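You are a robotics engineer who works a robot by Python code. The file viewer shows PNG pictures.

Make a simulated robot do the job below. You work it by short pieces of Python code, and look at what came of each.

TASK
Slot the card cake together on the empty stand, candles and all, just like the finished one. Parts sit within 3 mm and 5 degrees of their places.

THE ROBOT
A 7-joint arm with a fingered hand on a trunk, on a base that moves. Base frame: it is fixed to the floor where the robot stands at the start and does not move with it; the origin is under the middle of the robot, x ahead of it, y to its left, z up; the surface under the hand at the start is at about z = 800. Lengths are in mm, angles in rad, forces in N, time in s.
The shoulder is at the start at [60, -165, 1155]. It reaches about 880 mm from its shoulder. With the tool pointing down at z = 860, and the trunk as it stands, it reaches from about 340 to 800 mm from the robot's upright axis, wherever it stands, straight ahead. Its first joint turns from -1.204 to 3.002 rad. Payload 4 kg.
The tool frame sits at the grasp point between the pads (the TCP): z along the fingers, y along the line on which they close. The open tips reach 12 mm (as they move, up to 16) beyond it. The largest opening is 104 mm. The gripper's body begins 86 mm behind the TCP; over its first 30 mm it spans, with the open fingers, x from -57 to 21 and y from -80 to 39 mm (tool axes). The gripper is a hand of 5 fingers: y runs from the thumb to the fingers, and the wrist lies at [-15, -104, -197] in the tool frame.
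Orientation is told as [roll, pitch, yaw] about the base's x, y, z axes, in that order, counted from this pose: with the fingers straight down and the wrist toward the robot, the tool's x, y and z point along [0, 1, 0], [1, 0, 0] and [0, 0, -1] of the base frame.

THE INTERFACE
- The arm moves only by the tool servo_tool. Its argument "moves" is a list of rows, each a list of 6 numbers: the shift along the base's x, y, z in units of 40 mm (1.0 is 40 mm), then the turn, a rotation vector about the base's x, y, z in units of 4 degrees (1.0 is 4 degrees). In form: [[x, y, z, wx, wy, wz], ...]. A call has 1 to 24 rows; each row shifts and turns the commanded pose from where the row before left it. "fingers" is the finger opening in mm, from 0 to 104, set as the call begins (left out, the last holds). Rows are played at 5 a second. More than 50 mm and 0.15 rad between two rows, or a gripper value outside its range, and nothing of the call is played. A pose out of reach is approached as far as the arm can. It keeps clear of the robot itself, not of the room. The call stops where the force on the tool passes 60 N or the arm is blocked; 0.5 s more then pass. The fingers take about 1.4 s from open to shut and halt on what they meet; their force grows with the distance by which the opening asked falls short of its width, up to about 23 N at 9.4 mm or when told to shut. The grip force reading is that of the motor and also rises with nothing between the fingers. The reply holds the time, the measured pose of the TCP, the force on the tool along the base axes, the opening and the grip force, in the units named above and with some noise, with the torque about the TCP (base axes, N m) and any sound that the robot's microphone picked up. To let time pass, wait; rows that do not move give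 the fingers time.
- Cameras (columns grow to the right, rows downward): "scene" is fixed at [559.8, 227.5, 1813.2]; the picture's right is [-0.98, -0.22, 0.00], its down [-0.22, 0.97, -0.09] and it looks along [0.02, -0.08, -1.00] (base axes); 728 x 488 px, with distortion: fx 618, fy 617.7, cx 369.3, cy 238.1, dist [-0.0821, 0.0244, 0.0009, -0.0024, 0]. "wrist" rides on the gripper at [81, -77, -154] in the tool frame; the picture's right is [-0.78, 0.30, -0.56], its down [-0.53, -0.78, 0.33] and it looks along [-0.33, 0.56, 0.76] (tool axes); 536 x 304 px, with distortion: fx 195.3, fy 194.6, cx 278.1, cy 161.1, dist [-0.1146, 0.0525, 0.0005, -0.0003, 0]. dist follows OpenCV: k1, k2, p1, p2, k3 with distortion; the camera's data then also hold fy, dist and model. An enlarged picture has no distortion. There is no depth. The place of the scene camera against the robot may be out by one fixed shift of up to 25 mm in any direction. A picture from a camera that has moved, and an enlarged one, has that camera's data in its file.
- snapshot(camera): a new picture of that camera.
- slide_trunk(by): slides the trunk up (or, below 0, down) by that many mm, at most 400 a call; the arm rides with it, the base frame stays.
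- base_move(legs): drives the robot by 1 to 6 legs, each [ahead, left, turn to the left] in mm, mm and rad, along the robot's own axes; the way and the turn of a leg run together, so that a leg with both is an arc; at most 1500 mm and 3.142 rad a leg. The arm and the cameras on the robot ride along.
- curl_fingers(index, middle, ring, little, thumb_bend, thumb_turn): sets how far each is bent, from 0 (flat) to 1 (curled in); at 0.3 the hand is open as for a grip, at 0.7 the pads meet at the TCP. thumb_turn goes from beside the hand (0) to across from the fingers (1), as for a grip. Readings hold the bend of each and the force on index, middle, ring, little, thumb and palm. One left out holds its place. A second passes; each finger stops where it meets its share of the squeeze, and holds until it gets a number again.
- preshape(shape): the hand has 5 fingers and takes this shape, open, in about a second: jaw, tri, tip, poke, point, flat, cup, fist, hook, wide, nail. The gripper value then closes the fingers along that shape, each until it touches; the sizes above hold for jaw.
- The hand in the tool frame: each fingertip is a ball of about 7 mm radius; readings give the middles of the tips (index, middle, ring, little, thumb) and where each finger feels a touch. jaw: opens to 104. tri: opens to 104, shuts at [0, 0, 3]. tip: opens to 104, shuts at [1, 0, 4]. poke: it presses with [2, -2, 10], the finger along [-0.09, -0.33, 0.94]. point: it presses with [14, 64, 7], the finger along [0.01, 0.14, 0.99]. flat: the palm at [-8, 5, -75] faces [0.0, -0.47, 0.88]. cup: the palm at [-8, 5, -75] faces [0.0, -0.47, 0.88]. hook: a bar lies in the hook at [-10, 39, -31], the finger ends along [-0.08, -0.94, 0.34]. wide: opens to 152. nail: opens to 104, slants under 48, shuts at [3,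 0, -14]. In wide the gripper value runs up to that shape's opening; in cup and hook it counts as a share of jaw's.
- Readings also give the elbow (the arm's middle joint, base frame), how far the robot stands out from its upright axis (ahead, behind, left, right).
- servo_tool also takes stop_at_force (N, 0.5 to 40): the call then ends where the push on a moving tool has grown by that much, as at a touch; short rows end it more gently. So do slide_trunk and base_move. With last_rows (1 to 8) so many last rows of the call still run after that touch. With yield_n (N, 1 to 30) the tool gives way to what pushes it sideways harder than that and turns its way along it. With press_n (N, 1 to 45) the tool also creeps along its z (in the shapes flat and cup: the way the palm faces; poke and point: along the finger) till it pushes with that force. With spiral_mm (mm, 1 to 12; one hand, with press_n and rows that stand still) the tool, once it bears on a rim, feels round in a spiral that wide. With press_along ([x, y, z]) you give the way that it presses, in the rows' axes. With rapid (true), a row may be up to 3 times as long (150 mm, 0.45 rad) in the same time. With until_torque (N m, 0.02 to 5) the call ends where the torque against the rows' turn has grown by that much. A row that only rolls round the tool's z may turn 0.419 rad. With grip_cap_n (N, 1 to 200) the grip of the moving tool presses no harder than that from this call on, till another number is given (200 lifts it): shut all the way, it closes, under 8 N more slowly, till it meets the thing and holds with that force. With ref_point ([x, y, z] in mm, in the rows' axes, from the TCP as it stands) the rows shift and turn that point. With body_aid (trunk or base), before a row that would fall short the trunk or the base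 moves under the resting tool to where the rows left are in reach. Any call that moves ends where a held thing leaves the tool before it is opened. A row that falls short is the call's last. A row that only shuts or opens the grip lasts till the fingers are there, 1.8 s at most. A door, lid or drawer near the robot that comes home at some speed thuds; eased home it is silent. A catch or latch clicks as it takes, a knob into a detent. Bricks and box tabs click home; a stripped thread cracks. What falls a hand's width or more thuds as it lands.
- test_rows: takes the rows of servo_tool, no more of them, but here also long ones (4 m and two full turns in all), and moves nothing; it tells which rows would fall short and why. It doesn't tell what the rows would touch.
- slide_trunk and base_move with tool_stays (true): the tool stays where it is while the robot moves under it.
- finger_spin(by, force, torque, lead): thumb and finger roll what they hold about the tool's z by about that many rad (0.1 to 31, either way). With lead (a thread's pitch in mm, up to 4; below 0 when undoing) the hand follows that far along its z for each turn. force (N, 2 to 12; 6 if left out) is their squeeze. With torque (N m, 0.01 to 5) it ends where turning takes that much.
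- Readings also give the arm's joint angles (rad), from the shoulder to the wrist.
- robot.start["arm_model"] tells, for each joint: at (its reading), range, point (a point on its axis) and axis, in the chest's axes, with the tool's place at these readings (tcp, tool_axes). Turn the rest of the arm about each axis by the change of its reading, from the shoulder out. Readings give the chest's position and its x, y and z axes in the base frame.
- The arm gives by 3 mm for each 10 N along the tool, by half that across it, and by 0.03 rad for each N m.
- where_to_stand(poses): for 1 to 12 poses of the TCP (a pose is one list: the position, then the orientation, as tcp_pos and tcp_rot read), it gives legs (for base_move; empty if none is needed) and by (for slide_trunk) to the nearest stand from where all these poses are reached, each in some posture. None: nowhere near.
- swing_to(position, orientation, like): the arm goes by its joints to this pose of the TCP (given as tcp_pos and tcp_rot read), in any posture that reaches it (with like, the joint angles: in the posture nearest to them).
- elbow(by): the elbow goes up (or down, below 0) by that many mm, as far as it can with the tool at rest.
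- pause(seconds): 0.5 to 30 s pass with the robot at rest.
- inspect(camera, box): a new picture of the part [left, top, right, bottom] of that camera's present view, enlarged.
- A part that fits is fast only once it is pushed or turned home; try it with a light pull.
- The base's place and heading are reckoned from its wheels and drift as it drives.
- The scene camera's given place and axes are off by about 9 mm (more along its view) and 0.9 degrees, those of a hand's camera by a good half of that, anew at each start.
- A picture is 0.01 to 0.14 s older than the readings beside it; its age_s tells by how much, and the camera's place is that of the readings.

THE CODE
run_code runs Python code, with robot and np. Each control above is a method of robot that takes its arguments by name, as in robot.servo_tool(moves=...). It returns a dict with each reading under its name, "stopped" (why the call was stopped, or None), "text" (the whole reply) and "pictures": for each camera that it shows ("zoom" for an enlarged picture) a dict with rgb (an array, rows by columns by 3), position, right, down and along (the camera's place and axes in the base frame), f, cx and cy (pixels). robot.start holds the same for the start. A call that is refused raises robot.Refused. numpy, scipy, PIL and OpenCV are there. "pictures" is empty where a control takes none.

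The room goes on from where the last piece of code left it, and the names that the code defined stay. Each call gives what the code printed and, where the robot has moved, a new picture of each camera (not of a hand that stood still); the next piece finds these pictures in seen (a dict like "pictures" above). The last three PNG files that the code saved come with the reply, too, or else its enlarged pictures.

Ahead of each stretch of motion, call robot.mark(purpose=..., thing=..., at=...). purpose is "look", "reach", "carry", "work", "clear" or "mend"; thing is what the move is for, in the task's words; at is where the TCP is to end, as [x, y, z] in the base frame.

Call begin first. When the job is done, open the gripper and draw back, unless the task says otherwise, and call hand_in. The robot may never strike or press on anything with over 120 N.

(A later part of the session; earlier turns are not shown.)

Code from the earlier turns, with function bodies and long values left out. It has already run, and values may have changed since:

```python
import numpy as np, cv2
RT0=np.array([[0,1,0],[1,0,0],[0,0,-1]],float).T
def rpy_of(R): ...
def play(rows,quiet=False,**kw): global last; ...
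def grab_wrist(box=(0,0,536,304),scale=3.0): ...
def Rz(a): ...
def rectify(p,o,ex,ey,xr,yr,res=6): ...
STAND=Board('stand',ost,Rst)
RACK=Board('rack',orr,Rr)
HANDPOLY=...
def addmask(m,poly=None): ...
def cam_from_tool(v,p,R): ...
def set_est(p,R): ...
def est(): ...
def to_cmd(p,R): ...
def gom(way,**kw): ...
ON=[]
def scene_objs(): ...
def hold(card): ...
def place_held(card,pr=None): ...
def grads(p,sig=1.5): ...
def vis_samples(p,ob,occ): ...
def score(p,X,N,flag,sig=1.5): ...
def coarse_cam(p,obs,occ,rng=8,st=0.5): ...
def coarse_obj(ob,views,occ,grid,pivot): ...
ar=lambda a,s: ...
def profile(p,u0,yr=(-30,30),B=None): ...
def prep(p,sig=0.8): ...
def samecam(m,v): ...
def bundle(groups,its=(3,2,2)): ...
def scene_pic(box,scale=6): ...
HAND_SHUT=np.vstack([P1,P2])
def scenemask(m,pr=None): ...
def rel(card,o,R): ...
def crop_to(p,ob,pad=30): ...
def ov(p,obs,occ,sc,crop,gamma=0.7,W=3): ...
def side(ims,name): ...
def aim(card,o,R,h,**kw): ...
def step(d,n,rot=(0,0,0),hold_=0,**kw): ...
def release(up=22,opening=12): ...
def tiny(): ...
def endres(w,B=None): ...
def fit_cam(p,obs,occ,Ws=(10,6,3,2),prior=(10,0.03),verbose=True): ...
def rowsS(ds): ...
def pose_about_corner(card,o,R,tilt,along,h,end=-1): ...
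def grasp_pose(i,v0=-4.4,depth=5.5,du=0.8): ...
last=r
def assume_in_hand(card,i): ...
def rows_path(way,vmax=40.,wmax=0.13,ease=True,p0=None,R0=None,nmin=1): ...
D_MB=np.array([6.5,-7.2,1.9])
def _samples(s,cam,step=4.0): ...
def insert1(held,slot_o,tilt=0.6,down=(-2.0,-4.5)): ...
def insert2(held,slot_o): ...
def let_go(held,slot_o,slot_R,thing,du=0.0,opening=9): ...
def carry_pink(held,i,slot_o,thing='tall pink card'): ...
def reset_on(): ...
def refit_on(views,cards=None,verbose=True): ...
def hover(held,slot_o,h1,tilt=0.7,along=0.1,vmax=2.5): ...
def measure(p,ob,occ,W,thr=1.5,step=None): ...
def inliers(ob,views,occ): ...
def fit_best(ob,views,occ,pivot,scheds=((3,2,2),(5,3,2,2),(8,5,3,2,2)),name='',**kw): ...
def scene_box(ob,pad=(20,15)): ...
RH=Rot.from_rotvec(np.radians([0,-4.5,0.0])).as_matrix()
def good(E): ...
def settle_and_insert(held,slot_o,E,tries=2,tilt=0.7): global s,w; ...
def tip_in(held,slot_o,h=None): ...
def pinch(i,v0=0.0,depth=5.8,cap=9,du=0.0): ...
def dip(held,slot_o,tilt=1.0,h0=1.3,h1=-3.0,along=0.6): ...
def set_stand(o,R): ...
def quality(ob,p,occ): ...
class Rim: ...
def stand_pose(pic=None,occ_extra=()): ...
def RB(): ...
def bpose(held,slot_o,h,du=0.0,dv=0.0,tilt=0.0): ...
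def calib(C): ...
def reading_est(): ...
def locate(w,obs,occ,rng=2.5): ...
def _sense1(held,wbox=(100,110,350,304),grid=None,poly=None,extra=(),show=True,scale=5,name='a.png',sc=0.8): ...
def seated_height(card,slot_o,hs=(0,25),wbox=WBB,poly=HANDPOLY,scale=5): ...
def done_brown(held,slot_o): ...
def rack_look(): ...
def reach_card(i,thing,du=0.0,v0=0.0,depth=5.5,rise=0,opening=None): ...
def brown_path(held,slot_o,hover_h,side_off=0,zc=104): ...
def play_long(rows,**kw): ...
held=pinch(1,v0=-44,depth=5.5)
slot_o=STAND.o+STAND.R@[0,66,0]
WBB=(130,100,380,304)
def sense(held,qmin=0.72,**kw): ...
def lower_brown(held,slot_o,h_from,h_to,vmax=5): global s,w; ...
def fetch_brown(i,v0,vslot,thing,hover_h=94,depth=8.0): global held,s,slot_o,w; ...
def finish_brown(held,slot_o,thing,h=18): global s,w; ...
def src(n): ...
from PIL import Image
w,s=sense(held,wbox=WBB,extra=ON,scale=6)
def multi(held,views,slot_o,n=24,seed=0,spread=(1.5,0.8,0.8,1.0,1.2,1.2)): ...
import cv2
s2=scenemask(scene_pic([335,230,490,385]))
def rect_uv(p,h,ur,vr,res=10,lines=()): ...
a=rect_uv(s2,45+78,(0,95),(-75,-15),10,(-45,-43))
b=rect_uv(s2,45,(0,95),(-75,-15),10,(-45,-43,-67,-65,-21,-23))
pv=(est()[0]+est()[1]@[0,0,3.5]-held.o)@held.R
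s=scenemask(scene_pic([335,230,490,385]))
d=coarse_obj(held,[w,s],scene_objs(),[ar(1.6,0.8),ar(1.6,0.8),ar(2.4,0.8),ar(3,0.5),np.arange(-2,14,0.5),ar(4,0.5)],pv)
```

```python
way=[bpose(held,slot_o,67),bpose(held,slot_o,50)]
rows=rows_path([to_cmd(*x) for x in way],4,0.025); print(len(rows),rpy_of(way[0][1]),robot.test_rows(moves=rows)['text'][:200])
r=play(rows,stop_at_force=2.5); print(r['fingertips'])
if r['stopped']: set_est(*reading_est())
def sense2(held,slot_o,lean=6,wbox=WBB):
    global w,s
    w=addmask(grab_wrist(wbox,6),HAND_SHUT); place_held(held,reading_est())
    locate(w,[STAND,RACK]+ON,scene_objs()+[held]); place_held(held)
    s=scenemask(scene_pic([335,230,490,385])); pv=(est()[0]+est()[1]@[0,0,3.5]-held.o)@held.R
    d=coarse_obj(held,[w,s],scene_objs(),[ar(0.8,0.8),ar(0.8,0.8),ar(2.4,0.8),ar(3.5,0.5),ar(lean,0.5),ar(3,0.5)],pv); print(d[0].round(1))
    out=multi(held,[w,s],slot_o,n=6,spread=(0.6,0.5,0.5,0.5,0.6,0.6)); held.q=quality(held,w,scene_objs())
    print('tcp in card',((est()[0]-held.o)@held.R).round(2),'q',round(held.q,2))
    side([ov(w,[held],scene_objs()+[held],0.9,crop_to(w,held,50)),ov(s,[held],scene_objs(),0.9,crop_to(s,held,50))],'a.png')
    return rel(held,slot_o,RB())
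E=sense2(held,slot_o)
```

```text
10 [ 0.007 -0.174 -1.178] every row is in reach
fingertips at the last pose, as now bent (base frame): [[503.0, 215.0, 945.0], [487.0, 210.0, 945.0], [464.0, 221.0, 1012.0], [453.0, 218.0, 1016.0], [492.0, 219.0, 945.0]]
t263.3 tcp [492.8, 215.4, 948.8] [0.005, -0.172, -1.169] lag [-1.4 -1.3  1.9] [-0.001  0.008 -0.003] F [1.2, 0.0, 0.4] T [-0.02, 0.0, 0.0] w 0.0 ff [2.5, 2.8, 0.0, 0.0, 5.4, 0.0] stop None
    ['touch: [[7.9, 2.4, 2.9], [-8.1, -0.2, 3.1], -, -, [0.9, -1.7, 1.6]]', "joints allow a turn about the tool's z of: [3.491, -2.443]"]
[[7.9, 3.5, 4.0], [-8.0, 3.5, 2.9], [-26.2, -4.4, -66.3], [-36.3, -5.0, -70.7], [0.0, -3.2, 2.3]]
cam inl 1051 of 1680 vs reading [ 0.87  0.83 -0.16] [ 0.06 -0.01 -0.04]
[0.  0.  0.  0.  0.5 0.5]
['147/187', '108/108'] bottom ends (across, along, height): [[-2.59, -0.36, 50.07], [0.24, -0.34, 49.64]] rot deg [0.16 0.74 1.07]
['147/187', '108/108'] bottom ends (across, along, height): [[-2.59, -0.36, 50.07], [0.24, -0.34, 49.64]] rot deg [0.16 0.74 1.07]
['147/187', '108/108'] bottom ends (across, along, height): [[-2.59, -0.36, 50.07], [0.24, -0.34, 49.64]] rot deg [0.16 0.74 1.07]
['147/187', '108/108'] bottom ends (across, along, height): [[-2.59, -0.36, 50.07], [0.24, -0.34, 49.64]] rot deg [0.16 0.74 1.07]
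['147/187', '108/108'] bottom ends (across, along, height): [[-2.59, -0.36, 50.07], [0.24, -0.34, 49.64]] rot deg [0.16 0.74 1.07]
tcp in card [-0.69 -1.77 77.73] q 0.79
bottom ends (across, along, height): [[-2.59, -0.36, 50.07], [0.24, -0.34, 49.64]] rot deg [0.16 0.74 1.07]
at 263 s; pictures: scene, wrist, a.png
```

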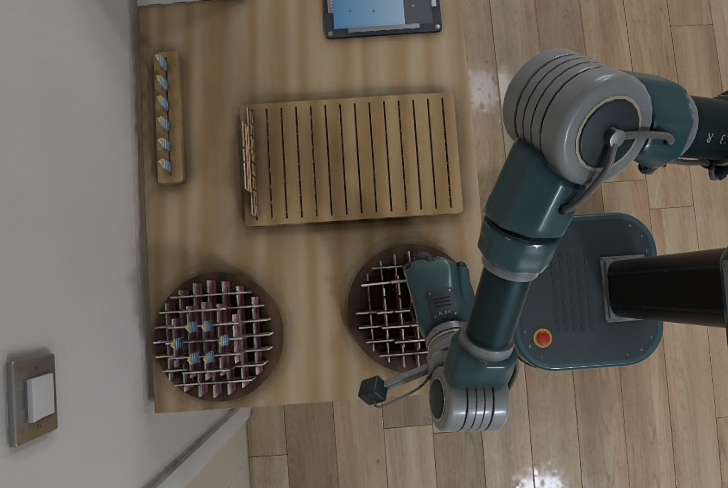

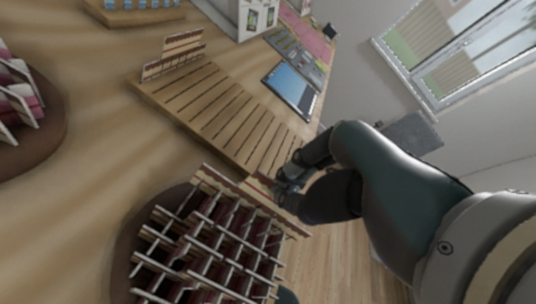

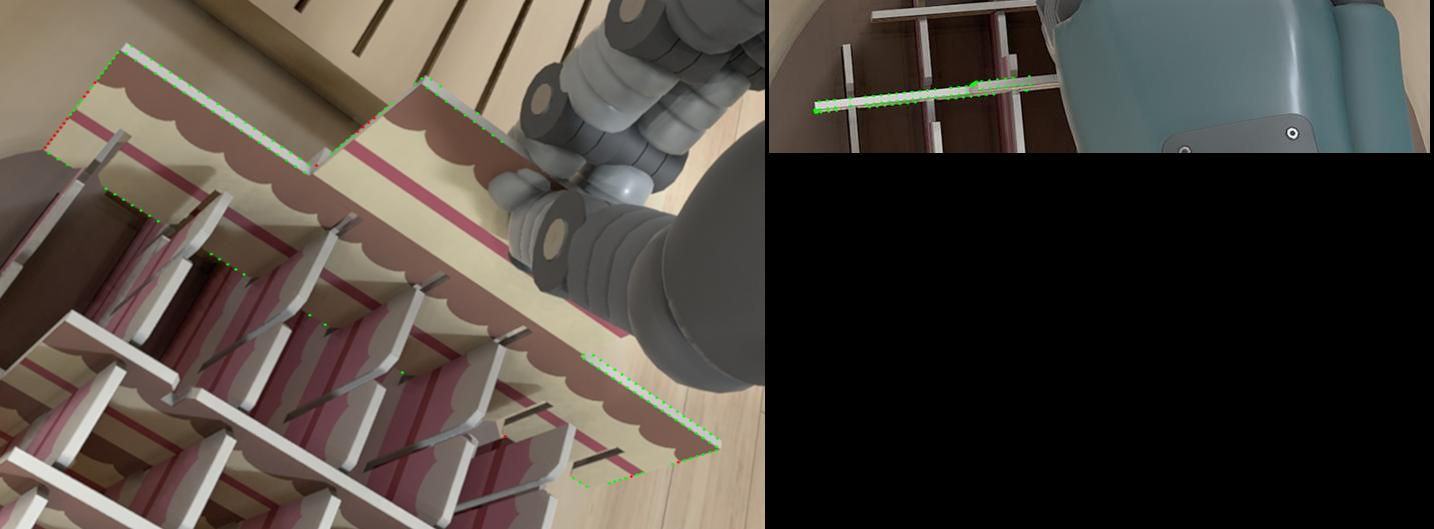

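```python
ok=finish_brown(held,slot_o,'brown card without notches',h=20); print(ok)
```

```text
t265.8 tcp [493.8, 216.3, 917.9] [0.001, -0.185, -1.186] lag [-0.9 -0.4  0.8] [-0.001  0.008 -0.002] F [0.3, -0.1, -0.4] T [-0.03, 0.02, -0.04] w 0.0 ff [2.6, 3.0, 0.0, 0.1, 5.3, 0.0] stop None
    ['touch: [[8.1, 2.4, 3.2], [-7.0, -0.7, 4.0], -, -, [0.5, -1.1, 2.1]]', "joints allow a turn about the tool's z of: [3.491, -2.269]"]
t267.8 tcp [494.4, 217.1, 920.4] [0.003, -0.183, -1.186] lag [-0.3  0.4  3.3] [ 0.002  0.007 -0.002] F [0.1, 0.1, 5.9] T [0.08, -0.01, 0.0] w 9.9 ff [0.0, 0.0, 0.1, 0.0, 4.9, 0.0] stop None
    ['mean force: [0.03, -0.25, 2.14]', 'touch: [-, -, -, -, [3.2, -17.7, 12.0]]', "joints allow a turn about the tool's z of: [3.491, -2.269]"]
cam inl 885 of 1602 vs reading [-1.12  0.26 -0.27] [-0.07 -0.02  0.02]
coarse [ 0.   0.  -8.5 -0.7  0.   0. ] inl ['84/107', '94/95'] d [ 0.24 -0.11 -0.32] [ 0.38 -0.32 -0.07]
bottom ends (across, along, height): [[0.46, -0.24, -0.24], [0.27, -0.23, 0.61]] rot deg [-0.32 -0.32 -0.07]
True
at 268 s; pictures: scene, wrist, a.png
```

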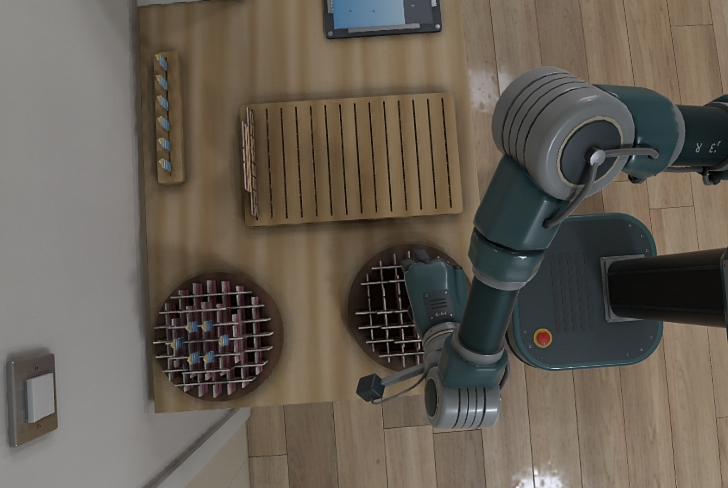

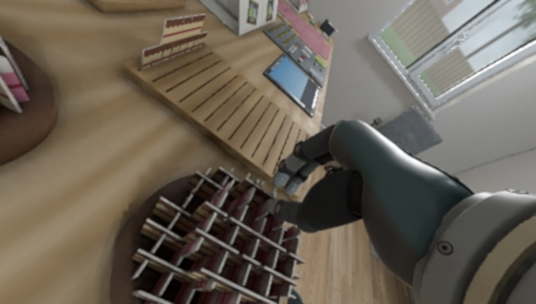

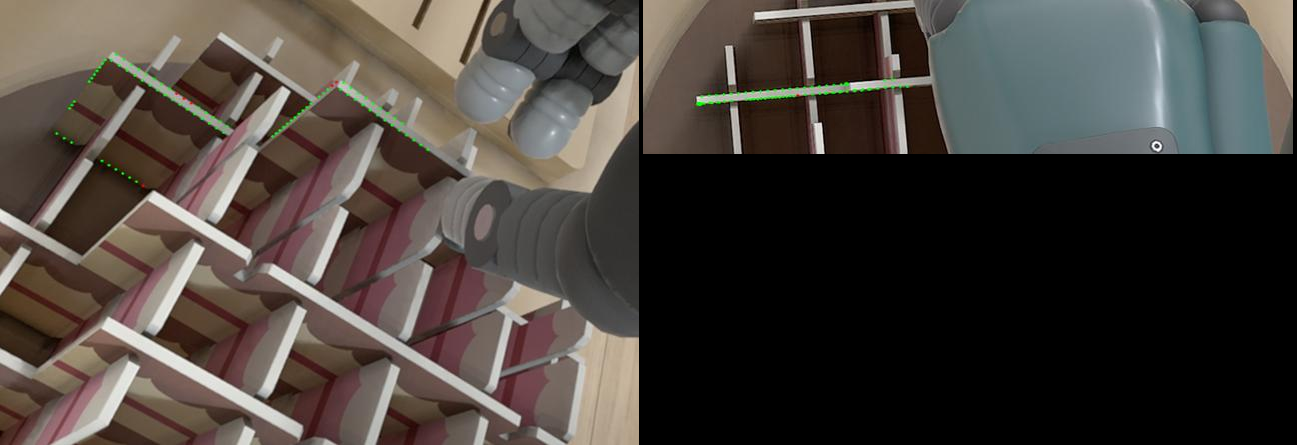

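```python
done_brown(held,slot_o)
v=reach_card(13,'last brown card',v0=-11,du=1.8,depth=8.5,rise=16,opening=None)
```

```text
t271.5 tcp [785.7, 79.2, 902.2] [-0.004, -0.081, 0.289] lag [-0.5  0.8 -0.3] [-0.002  0.004 -0.003] F [0.3, -0.1, -1.0] T [-0.01, 0.01, 0.01] w 11.0 ff [0.1, 0.1, 0.1, 0.0, 0.1, 0.1] stop None
    ["joints allow a turn about the tool's z of: [1.745, -0.175]"]
stand moved since start [0.82 0.3  0.  ] [ 0.    0.   -0.82] rim n 173
  B [ -0.17 -44.25   0.59] [-0.64 -0.25 -0.14]
cam inl 562 of 611 vs reading [-0.28 -1.09  0.24] [-0.01  0.02 -0.02]
target inl ['109/111', '103/103'] d [ 0.32  0.1  -0.11] [ 0.05 -0.28 -0.03]
    [  0.12  -0.3  -12.22] [ 0.05  1.67 -0.03] tips [[8.1, 11.7, 4.5], [-8.1, 11.7, 3.3], [0.4, -14.3, 2.5]]
t272.8 tcp [785.7, 80.1, 888.2] [-0.004, -0.083, 0.289] lag [0.1 0.1 1.3] [-0.004 -0.001 -0.006] F [0.2, -0.5, 0.6] T [0.01, 0.01, 0.0] w 11.0 ff [0.1, 0.1, 0.1, 0.0, 0.0, 0.0] stop None
    ["joints allow a turn about the tool's z of: [1.571, -0.175]"]
cam inl 520 of 556 vs reading [-0.71  0.22 -0.49] [ 0.    0.03 -0.05]
off target [-0.18  0.48  0.89]
at 273 s; pictures: scene, wrist, a.png
```

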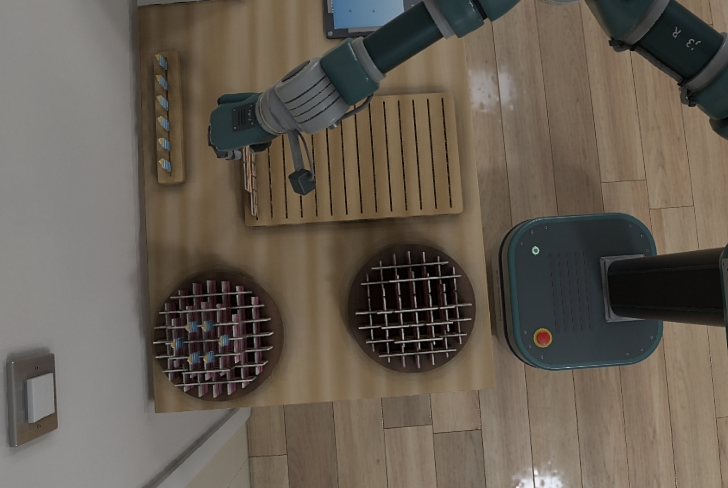

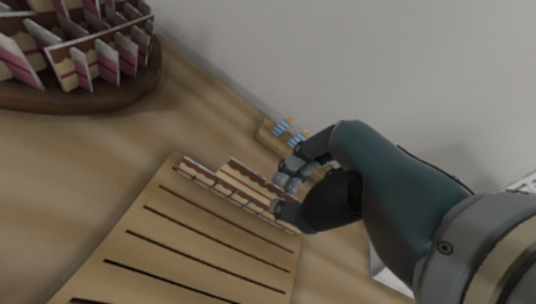

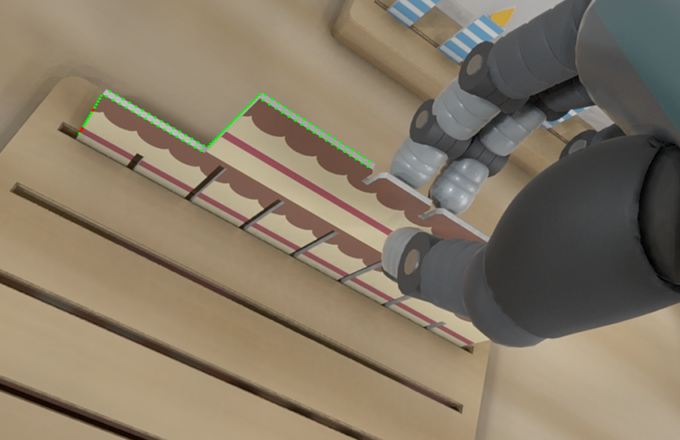

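```python
wc1=grab_wrist((235,90,345,170),6); cam_from_tool(wc1,*est()); Image.fromarray(wc1['rgb']).save('c.png')
pinch.__defaults__=(0.0,5.8,9,0.0)
E=fetch_brown(13,-11,-22,'last brown card',depth=8.5); print(held.q,last['fingertips'])
```

```text
t274.9 tcp [784.8, 79.9, 886.0] [-0.004, -0.083, 0.289] lag [ 0.3  0.7 -0. ] [-0.004 -0.001 -0.006] F [0.0, 0.4, -1.1] T [0.05, 0.02, -0.03] w 0.0 ff [3.6, 4.3, 0.1, 0.0, 8.2, 0.0] stop None
    ['mean force: [-0.15, -0.04, 0.18]', 'touch: [[8.8, 1.8, 3.4], [-8.8, 1.1, 3.5], -, -, [0.0, -0.7, 2.8]]', "joints allow a turn about the tool's z of: [1.745, -0.175]"]
[[8.1, 6.5, 4.1], [-8.8, 5.9, 3.7], [-25.4, -7.0, -61.5], [-35.8, -7.7, -68.4], [0.0, -6.5, 2.7]]
21
t279.6 tcp [479.8, 234.8, 994.3] [-0.007, -0.083, -1.264] lag [-0.3 -0.2 -0.2] [-0.006  0.004 -0.007] F [-0.1, -1.0, 0.3] T [0.0, -0.02, 0.01] w 0.0 ff [3.9, 4.2, 0.0, 0.0, 8.2, 0.0] stop None
    ['touch: [[9.1, 0.6, 3.0], [-9.0, 1.0, 2.8], -, -, [0.1, -0.9, 2.7]]', "joints allow a turn about the tool's z of: [3.491, -2.443]"]
[2.053, 0.12, -2.063, 1.639, -1.279, 1.862, -0.284]
cam inl 1221 of 2063 vs reading [-0.91 -0.1  -0.1 ] [0.   0.03 0.05]
 coarse [ 0.   1.   1.  -0.4  0.3 -1.5] inl ['165/199', '99/130'] d [-0.2  -0.39  0.34] [ 0.15  0.07 -0.08]
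 in hand: tcp in card [  0.24 -11.69  78.51] rot [-0.1   5.05 -1.41]
bottom ends (across, along, height): [[1.65, 0.29, 93.8], [-2.99, 0.36, 95.33]] rot deg [-0.51  0.35 -1.56]
0.8291457286432161 [[8.1, 6.5, 4.1], [-8.8, 5.9, 3.7], [-24.9, -5.4, -64.5], [-36.1, -5.4, -71.0], [0.0, -6.5, 2.7]]
at 280 s; pictures: scene, wrist, c.png, a.png
```

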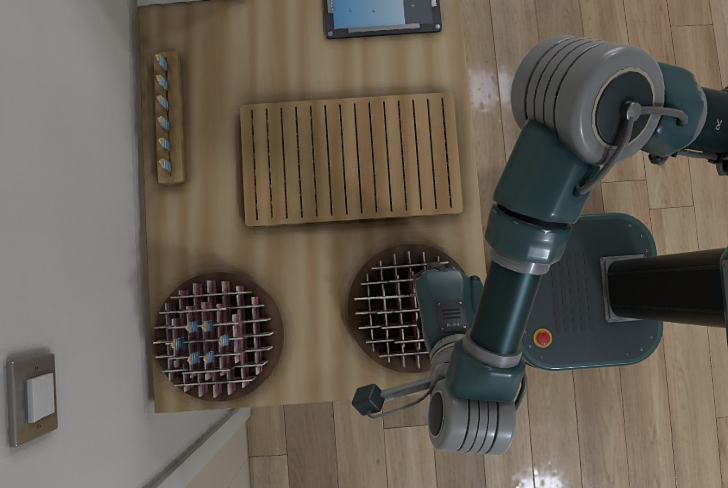

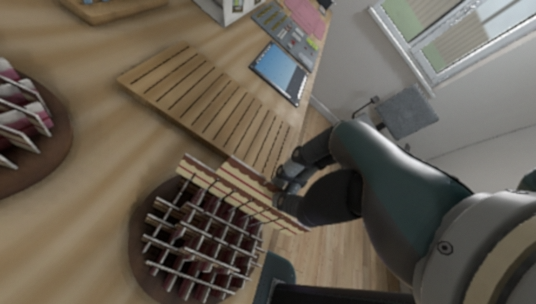

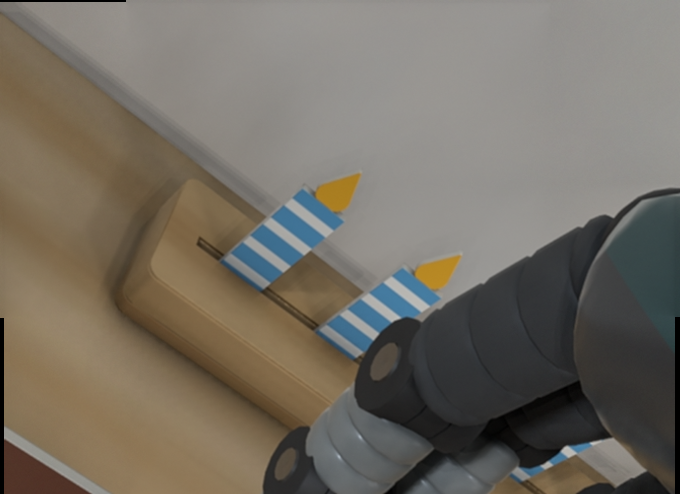

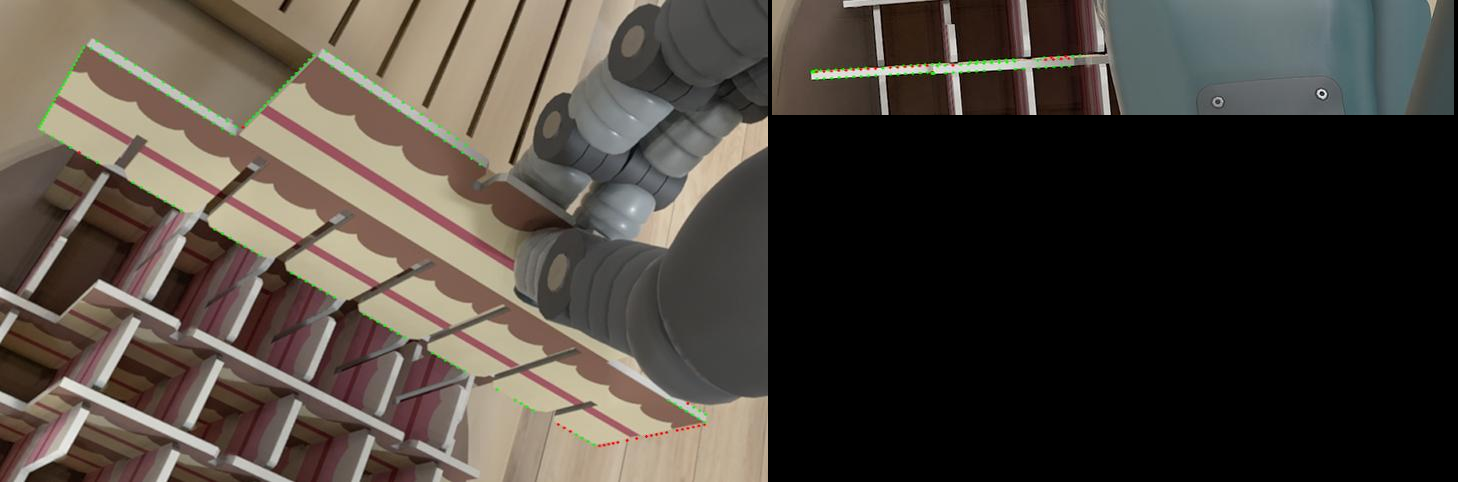

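```python
out=multi(held,[w,s],slot_o,n=8,spread=(0.6,0.5,0.5,0.5,0.6,0.6))
r=gom([bpose(held,slot_o,87.5)],vmax=3,wmax=0.02,stop_at_force=2.5)
E=sense2(held,slot_o,lean=2); print(last['fingertips'])
```

```text
['167/199', '100/130'] bottom ends (across, along, height): [[1.65, 0.31, 93.8], [-2.95, 0.38, 95.27]] rot deg [-0.49  0.35 -1.55]
['166/199', '100/130'] bottom ends (across, along, height): [[1.65, 0.31, 93.81], [-2.96, 0.38, 95.29]] rot deg [-0.49  0.34 -1.55]
['166/199', '100/130'] bottom ends (across, along, height): [[1.65, 0.31, 93.81], [-2.95, 0.38, 95.28]] rot deg [-0.49  0.34 -1.55]
['166/199', '100/130'] bottom ends (across, along, height): [[1.65, 0.31, 93.81], [-2.95, 0.38, 95.28]] rot deg [-0.49  0.34 -1.55]
['183/198', '57/127'] bottom ends (across, along, height): [[1.65, 0.38, 93.52], [-2.59, 0.44, 94.58]] rot deg [-0.35  0.48 -1.43]
t281.0 tcp [477.7, 233.0, 989.0] [0.003, -0.081, -1.234] lag [-1.5 -1.3  1.6] [ 0.002  0.006 -0.003] F [-0.6, -0.5, 0.5] T [-0.03, 0.0, 0.01] w 0.0 ff [3.7, 4.1, 0.1, 0.0, 8.0, 0.0] stop None
    ['touch: [[8.5, 0.6, 3.1], [-8.5, 0.5, 3.4], -, -, [0.2, -0.8, 2.8]]', "joints allow a turn about the tool's z of: [3.491, -2.443]"]
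cam inl 1174 of 2058 vs reading [ 0.86  0.51 -0.82] [ 0.04  0.07 -0.03]
[0. 0. 0. 0. 0. 0.]
['167/198', '102/135'] bottom ends (across, along, height): [[-0.98, 0.29, 88.61], [-0.37, 0.29, 88.3]] rot deg [0.11 0.54 0.2 ]
['167/198', '102/135'] bottom ends (across, along, height): [[-0.98, 0.29, 88.61], [-0.37, 0.29, 88.3]] rot deg [0.11 0.54 0.2 ]
['167/198', '102/135'] bottom ends (across, along, height): [[-0.98, 0.29, 88.61], [-0.37, 0.29, 88.3]] rot deg [0.11 0.54 0.2 ]
['167/198', '102/135'] bottom ends (across, along, height): [[-0.98, 0.29, 88.61], [-0.37, 0.3, 88.29]] rot deg [0.11 0.54 0.21]
['167/198', '102/135'] bottom ends (across, along, height): [[-0.98, 0.29, 88.61], [-0.37, 0.29, 88.29]] rot deg [0.11 0.54 0.2 ]
tcp in card [  0.09 -11.61  78.72] q 0.84
bottom ends (across, along, height): [[-0.98, 0.29, 88.61], [-0.37, 0.29, 88.3]] rot deg [0.11 0.54 0.2 ]
[[8.1, 6.5, 4.1], [-8.8, 5.9, 3.7], [-24.9, -5.4, -64.5], [-36.1, -5.4, -71.0], [0.0, -6.5, 2.7]]
at 281 s; pictures: scene, wrist, a.png
```

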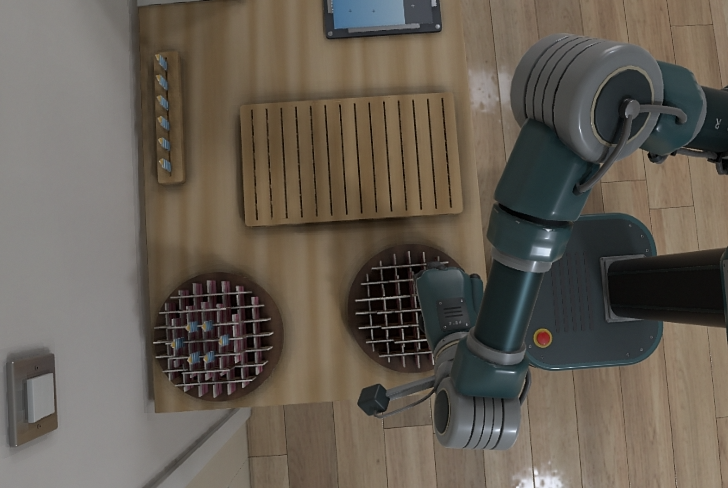

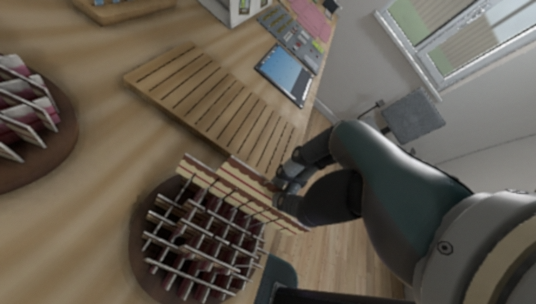

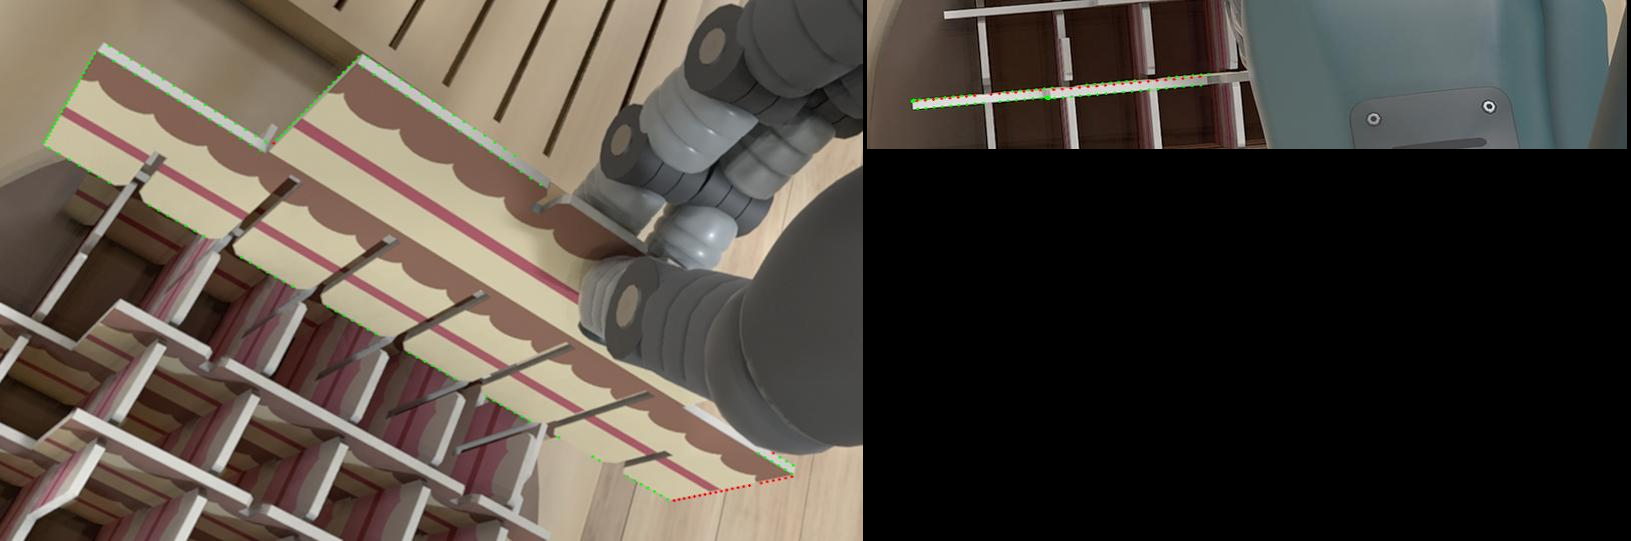

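```python
r=gom([bpose(held,slot_o,84),bpose(held,slot_o,49)],vmax=4,wmax=0.02,stop_at_force=2.5)
if r['stopped']: set_est(*reading_est())
E=sense2(held,slot_o,lean=6); print(last['fingertips'])
```

```text
t283.5 tcp [478.7, 236.4, 958.6] [-0.001, -0.088, -1.236] lag [0. 0. 0.] [0. 0. 0.] F [-0.2, 0.6, 0.0] T [-0.01, 0.05, 0.03] w 0.0 ff [0.0, 0.0, 0.0, 0.1, 0.0, 0.0] stop stopped in row 10: the force on the tool changed by as much as was asked; the commanded pose now lies on the row's line, as far along as the tool got
    ["joints allow a turn about the tool's z of: [3.491, -2.618]", "stopped in row 10: the force on the tool changed by as much as was asked; the commanded pose now lies on the row's line, as far along as the tool got"]
cam inl 970 of 1877 vs reading [-0.97  0.07 -0.28] [ 0.05 -0.03  0.03]
[-0.8 -0.8 -2.4 -0.5 -6.  -3. ]
['40/203', '9/136'] bottom ends (across, along, height): [[9.02, -1.33, 56.51], [-0.97, -1.02, 54.28]] rot deg [ 0.58 -5.68 -3.4 ]
['41/197', '7/137'] bottom ends (across, along, height): [[9.9, -1.18, 57.18], [1.4, -0.95, 54.43]] rot deg [ 0.76 -6.67 -2.91]
['42/198', '5/137'] bottom ends (across, along, height): [[11.32, -1.01, 55.46], [2.17, -0.74, 52.5]] rot deg [ 0.81 -6.71 -3.13]
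['37/198', '6/137'] bottom ends (across, along, height): [[9.69, -1.21, 57.56], [1.1, -0.97, 54.81]] rot deg [ 0.76 -6.69 -2.94]
['37/203', '6/137'] bottom ends (across, along, height): [[9.59, -1.25, 55.65], [-0.93, -0.91, 53.13]] rot deg [ 0.66 -5.99 -3.58]
tcp in card [ 2.36 -9.43 82.19] q 0.2
bottom ends (across, along, height): [[9.02, -1.33, 56.51], [-0.97, -1.02, 54.28]] rot deg [ 0.58 -5.68 -3.4 ]
[[8.3, 3.4, 2.8], [-11.0, 0.8, 0.7], [-24.7, -3.9, -65.8], [-37.0, -5.4, -70.7], [0.1, 3.8, -1.2]]
at 284 s; pictures: scene, wrist, a.png
```

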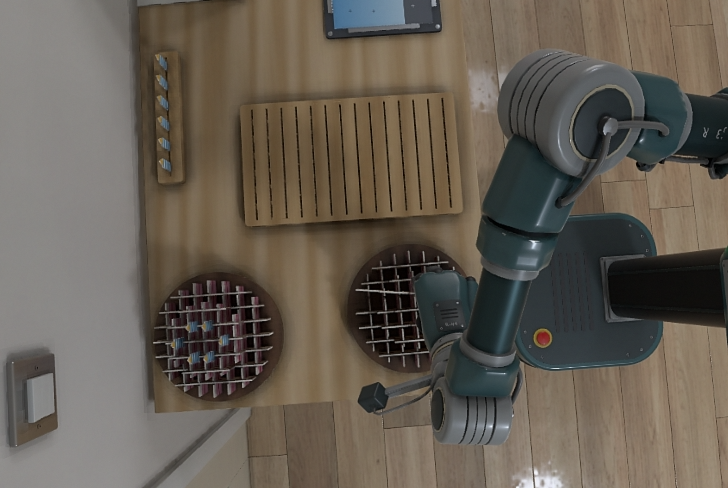

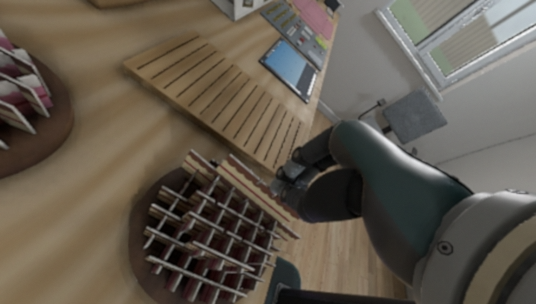

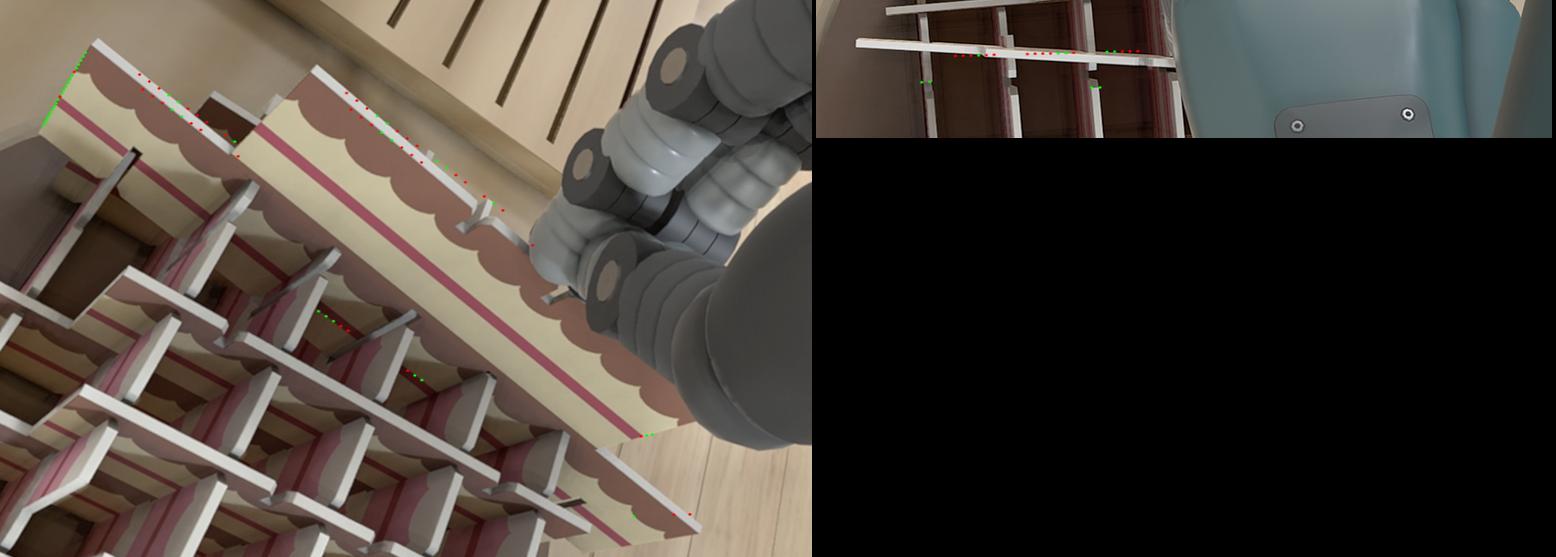

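```python
held.o,held.R=slot_o+STAND.R@[0,-4,42.5],Rz(np.radians(-7))@RB()
pv=(0,0,42.5)
d=coarse_obj(held,[w,s],scene_objs(),[ar(6,0.6),ar(1.2,0.6),ar(1.8,0.6),ar(1,1),ar(6,1),ar(4,0.5)],pv); print(d)
out=multi(held,[w,s],slot_o,n=10,spread=(0.6,0.5,0.5,0.5,0.6,0.6))
print('centre at slit ends',((held.o+held.R@[0,0,42.5]-slot_o)@STAND.R).round(2),'top',((held.o+held.R@[0,0,85]-slot_o)@STAND.R).round(2),'tcp',((est()[0]-slot_o)@STAND.R).round(2))
a=rect_uv(s,45+42.5,(-10,95),(-75,15),8,(-45,-43,-21,-23,1,-1))
side([ov(w,[held],scene_objs()+[held],0.9,crop_to(w,held,50)),a],'a.png')
```

```text
(array([-1.8, -0.6, -0.6,  0. ,  0. , -1. ]), np.float64(288.43057072636435))
['177/207', '53/132'] bottom ends (across, along, height): [[14.03, -0.75, 42.15], [-10.28, 1.0, 42.25]] rot deg [-0.02  0.23 -8.2 ]
['150/207', '80/133'] bottom ends (across, along, height): [[14.16, -0.89, 42.22], [-10.7, 0.93, 43.24]] rot deg [-0.34  0.05 -8.39]
['177/207', '53/132'] bottom ends (across, along, height): [[14.03, -0.75, 42.14], [-10.28, 1.0, 42.24]] rot deg [-0.02  0.23 -8.2 ]
['177/207', '53/132'] bottom ends (across, along, height): [[14.03, -0.75, 42.15], [-10.28, 1.0, 42.25]] rot deg [-0.02  0.23 -8.2 ]
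['176/207', '53/132'] bottom ends (across, along, height): [[14.03, -0.75, 42.16], [-10.29, 0.99, 42.3]] rot deg [-0.03  0.21 -8.21]
centre at slit ends [ 0.13 -2.04 84.7 ] top [  0.13  -2.21 127.2 ] tcp [-11.32   2.33 137.29]
at 284 s; pictures: a.png
```

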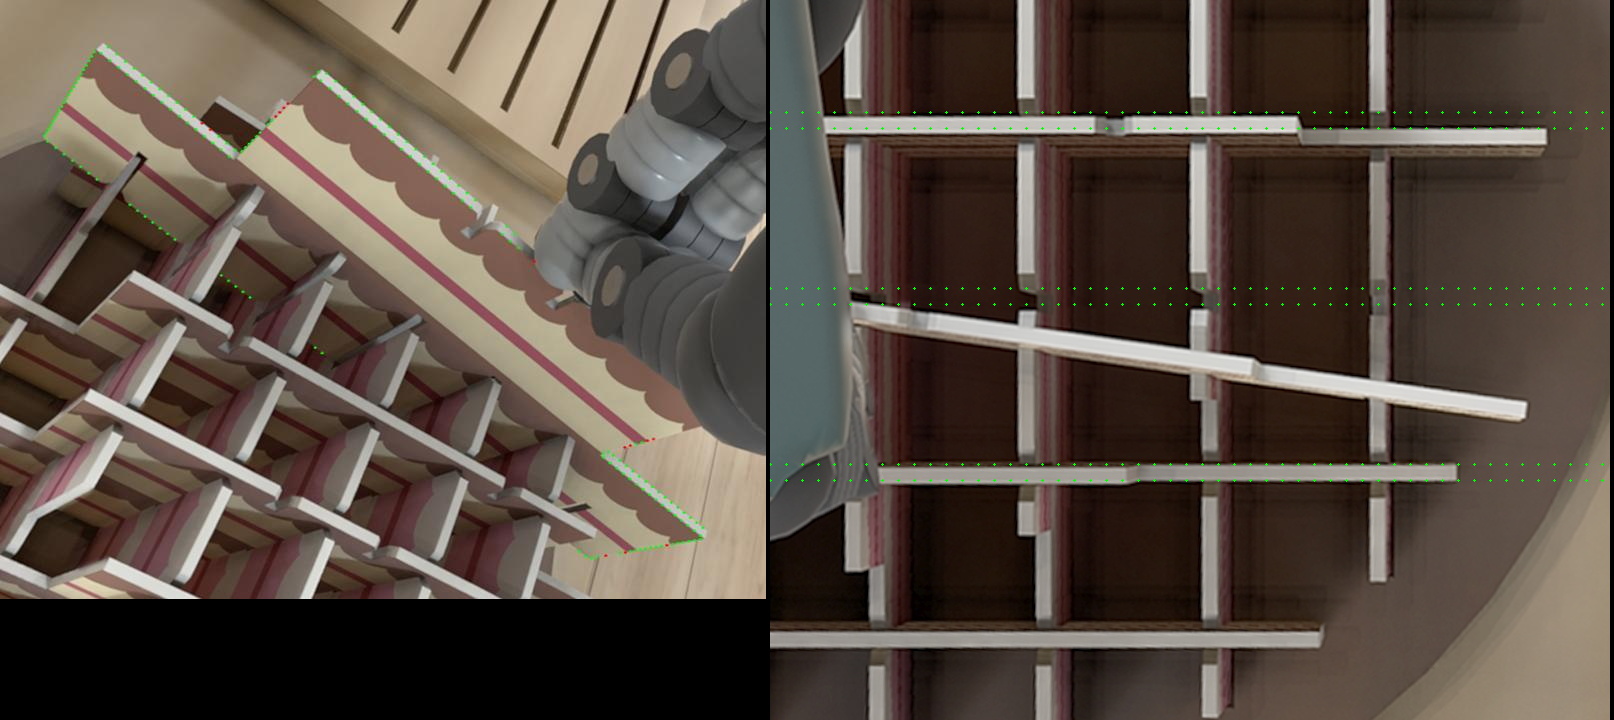

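```python
held.o,held.R=out[0][2:]
Rg=held.R@RH@RT0; gp=held.o+held.R@[0.3,0,85-13.5]-Rg@[0,0,3.4]
robot.mark(purpose='mend',thing='last brown card',at=(gp-D_MB).tolist())
p,R=est()
rows=rows_path([to_cmd(p+[0,0,6],R),to_cmd(gp+[0,0,24],Rg),to_cmd(gp+[0,0,18],Rg)],6,0.05); print(len(rows),rpy_of(Rg),robot.test_rows(moves=rows)['text'][:100])
r=play(rows[:1],quiet=True); r=play(rows[1:],fingers=11)
def sense_free(card,pv=(0,0,42.5),grid=None,poly=HANDPOLY):
    global w,s
    w=addmask(grab_wrist(WBB,6),poly); locate(w,[STAND,RACK]+ON,scene_objs()+[card])
    s=scenemask(scene_pic([335,230,490,385]))
    if grid: print(coarse_obj(card,[w,s],scene_objs(),grid,pv)[0].round(1))
    fit_best(card,[w,s],scene_objs(),pv); E=rel(card,slot_o,RB())
    side([ov(w,[card],scene_objs()+[card],0.9,crop_to(w,card,50)),ov(s,[card],scene_objs(),0.9,crop_to(s,card,50))],'a.png'); return E
E=sense_free(held,grid=[ar(2,0.5),[0],[0],[0],ar(4,0.5),ar(2,0.5)])
print('tips in card',[((est()[0]+est()[1]@np.array(last['fingertips'][k])-held.o)@held.R).round(1) for k in (0,1,4)])
```

```text
7 [-0.001 -0.075 -1.408] every row is in reach
fingertips at the last pose, as now bent (base frame): [[499.0, 230.0, 954.0],
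t285.7 tcp [491.2, 234.5, 956.8] [0.003, -0.084, -1.407] lag [ 0.2 -1.   0.4] [-0.007 -0.004 -0.002] F [-0.1, -0.5, -0.7] T [0.01, 0.01, 0.0] w 10.9 ff [0.1, 0.0, 0.1, 0.0, 0.1, 0.1] stop None
    ["joints allow a turn about the tool's z of: [3.316, -2.618]"]
cam inl 965 of 1750 vs reading [-0.04  0.07  0.36] [ 0.09  0.04 -0.08]
[0. 0. 0. 0. 0. 0.]
 inl ['109/126', '110/112'] d [-0.02 -0.05 -0.18] [ 0.08  0.04 -0.07]
bottom ends (across, along, height): [[14.09, -0.74, 42.09], [-10.44, 1.04, 41.95]] rot deg [ 0.07  0.26 -8.28]
tips in card [array([12.6, 10.1, 91.4]), array([13.5, -7.3, 91.2]), array([-12.4,   0.5,  89.5])]
at 286 s; pictures: scene, wrist, a.png
```

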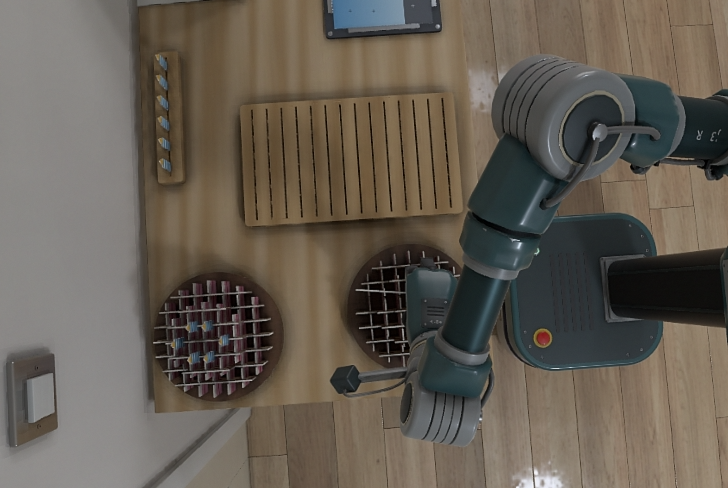

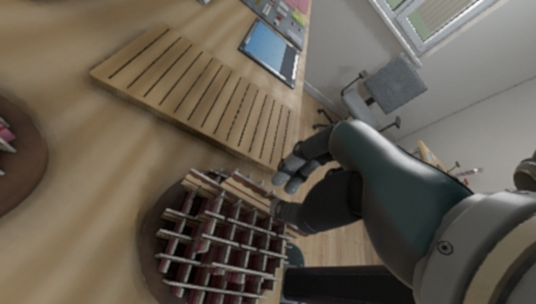

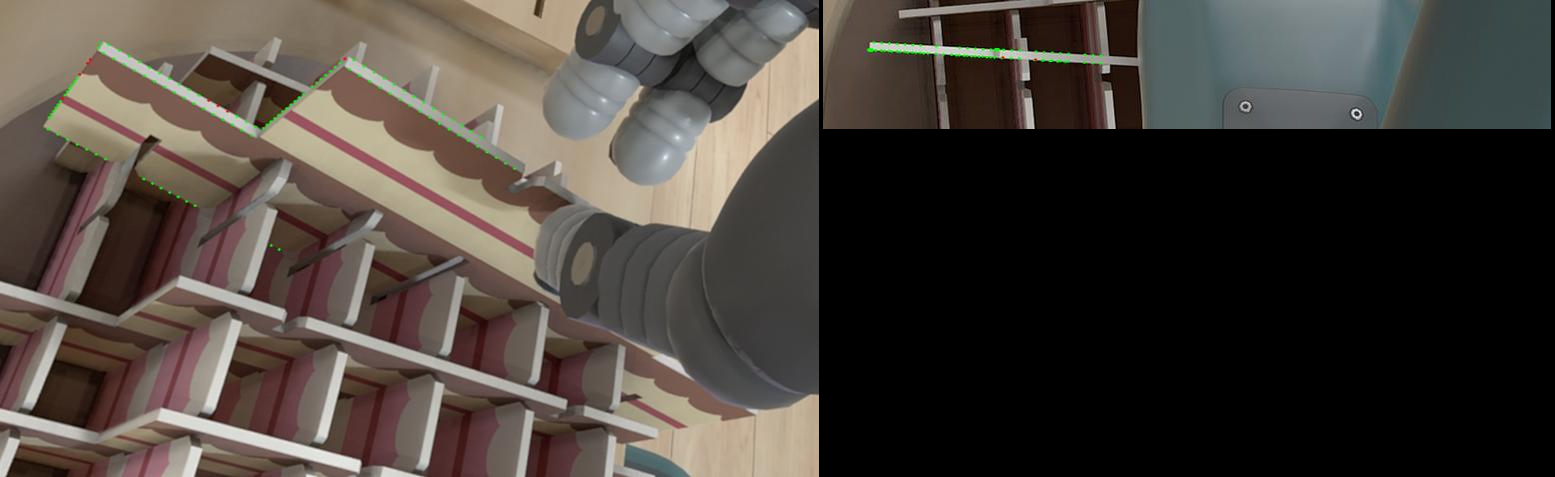

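```python
Rg=held.R@RH@RT0; gp=held.o+held.R@[0.0,-0.4,85-13.5]-Rg@[0,0,3.4]
r=gom([(gp+[0,0,12],Rg),(gp,Rg)],vmax=5,stop_at_force=3)
assert not r['stopped']
r=play([[0]*6]*3,fingers=0,grip_cap_n=8); print(r['fingertips'])
set_est(*reading_est()); hold(held)
E=sense2(held,slot_o,lean=6)
```

```text
t287.1 tcp [490.2, 234.9, 937.4] [-0.001, -0.074, -1.408] lag [ 0.9 -1.6  0.2] [-0.005 -0.    -0.006] F [0.2, 0.0, 0.7] T [0.01, -0.01, 0.05] w 10.9 ff [0.1, 0.1, 0.0, 0.1, 0.0, 0.1] stop None
    ["joints allow a turn about the tool's z of: [3.316, -2.618]"]
t289.1 tcp [488.3, 235.3, 938.7] [-0.002, -0.075, -1.406] lag [-1.  -1.2  1.5] [-0.006  0.001 -0.004] F [-2.7, -0.2, 3.9] T [-0.02, 0.08, 0.07] w 0.1 ff [0.0, 0.1, 0.0, 0.0, 0.1, 0.0] stop None
    ['mean force: [-1.21, -0.14, 1.75]', "joints allow a turn about the tool's z of: [3.316, -2.618]"]
[[8.5, 5.6, 3.6], [-8.4, 5.3, 4.0], [-24.6, -5.7, -64.9], [-36.3, -6.4, -69.8], [1.6, -1.3, 0.4]]
cam inl 727 of 1635 vs reading [0.64 1.12 0.05] [-0.03 -0.05  0.06]
[ 0.8  0.8 -2.4  1.  -0.5 -1.5]
['69/148', '114/122'] bottom ends (across, along, height): [[16.69, 0.22, 40.11], [-12.01, 2.7, 43.86]] rot deg [-1.26  0.06 -9.7 ]
['61/146', '97/120'] bottom ends (across, along, height): [[16.8, 0.55, 40.31], [-10.7, 2.79, 41.76]] rot deg [-0.5  -0.2  -9.28]
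['61/146', '97/120'] bottom ends (across, along, height): [[16.8, 0.55, 40.31], [-10.71, 2.79, 41.78]] rot deg [-0.51 -0.2  -9.29]
['61/146', '97/120'] bottom ends (across, along, height): [[16.8, 0.55, 40.31], [-10.7, 2.79, 41.76]] rot deg [-0.5  -0.2  -9.28]
['70/149', '71/125'] bottom ends (across, along, height): [[15.05, 0.73, 43.08], [-12.55, 2.99, 44.76]] rot deg [-0.56  0.11 -9.32]
tcp in card [-1.27 -4.31 75.65] q 0.47
bottom ends (across, along, height): [[16.69, 0.22, 40.11], [-12.01, 2.7, 43.86]] rot deg [-1.26  0.06 -9.7 ]
at 289 s; pictures: scene, wrist, a.png
```

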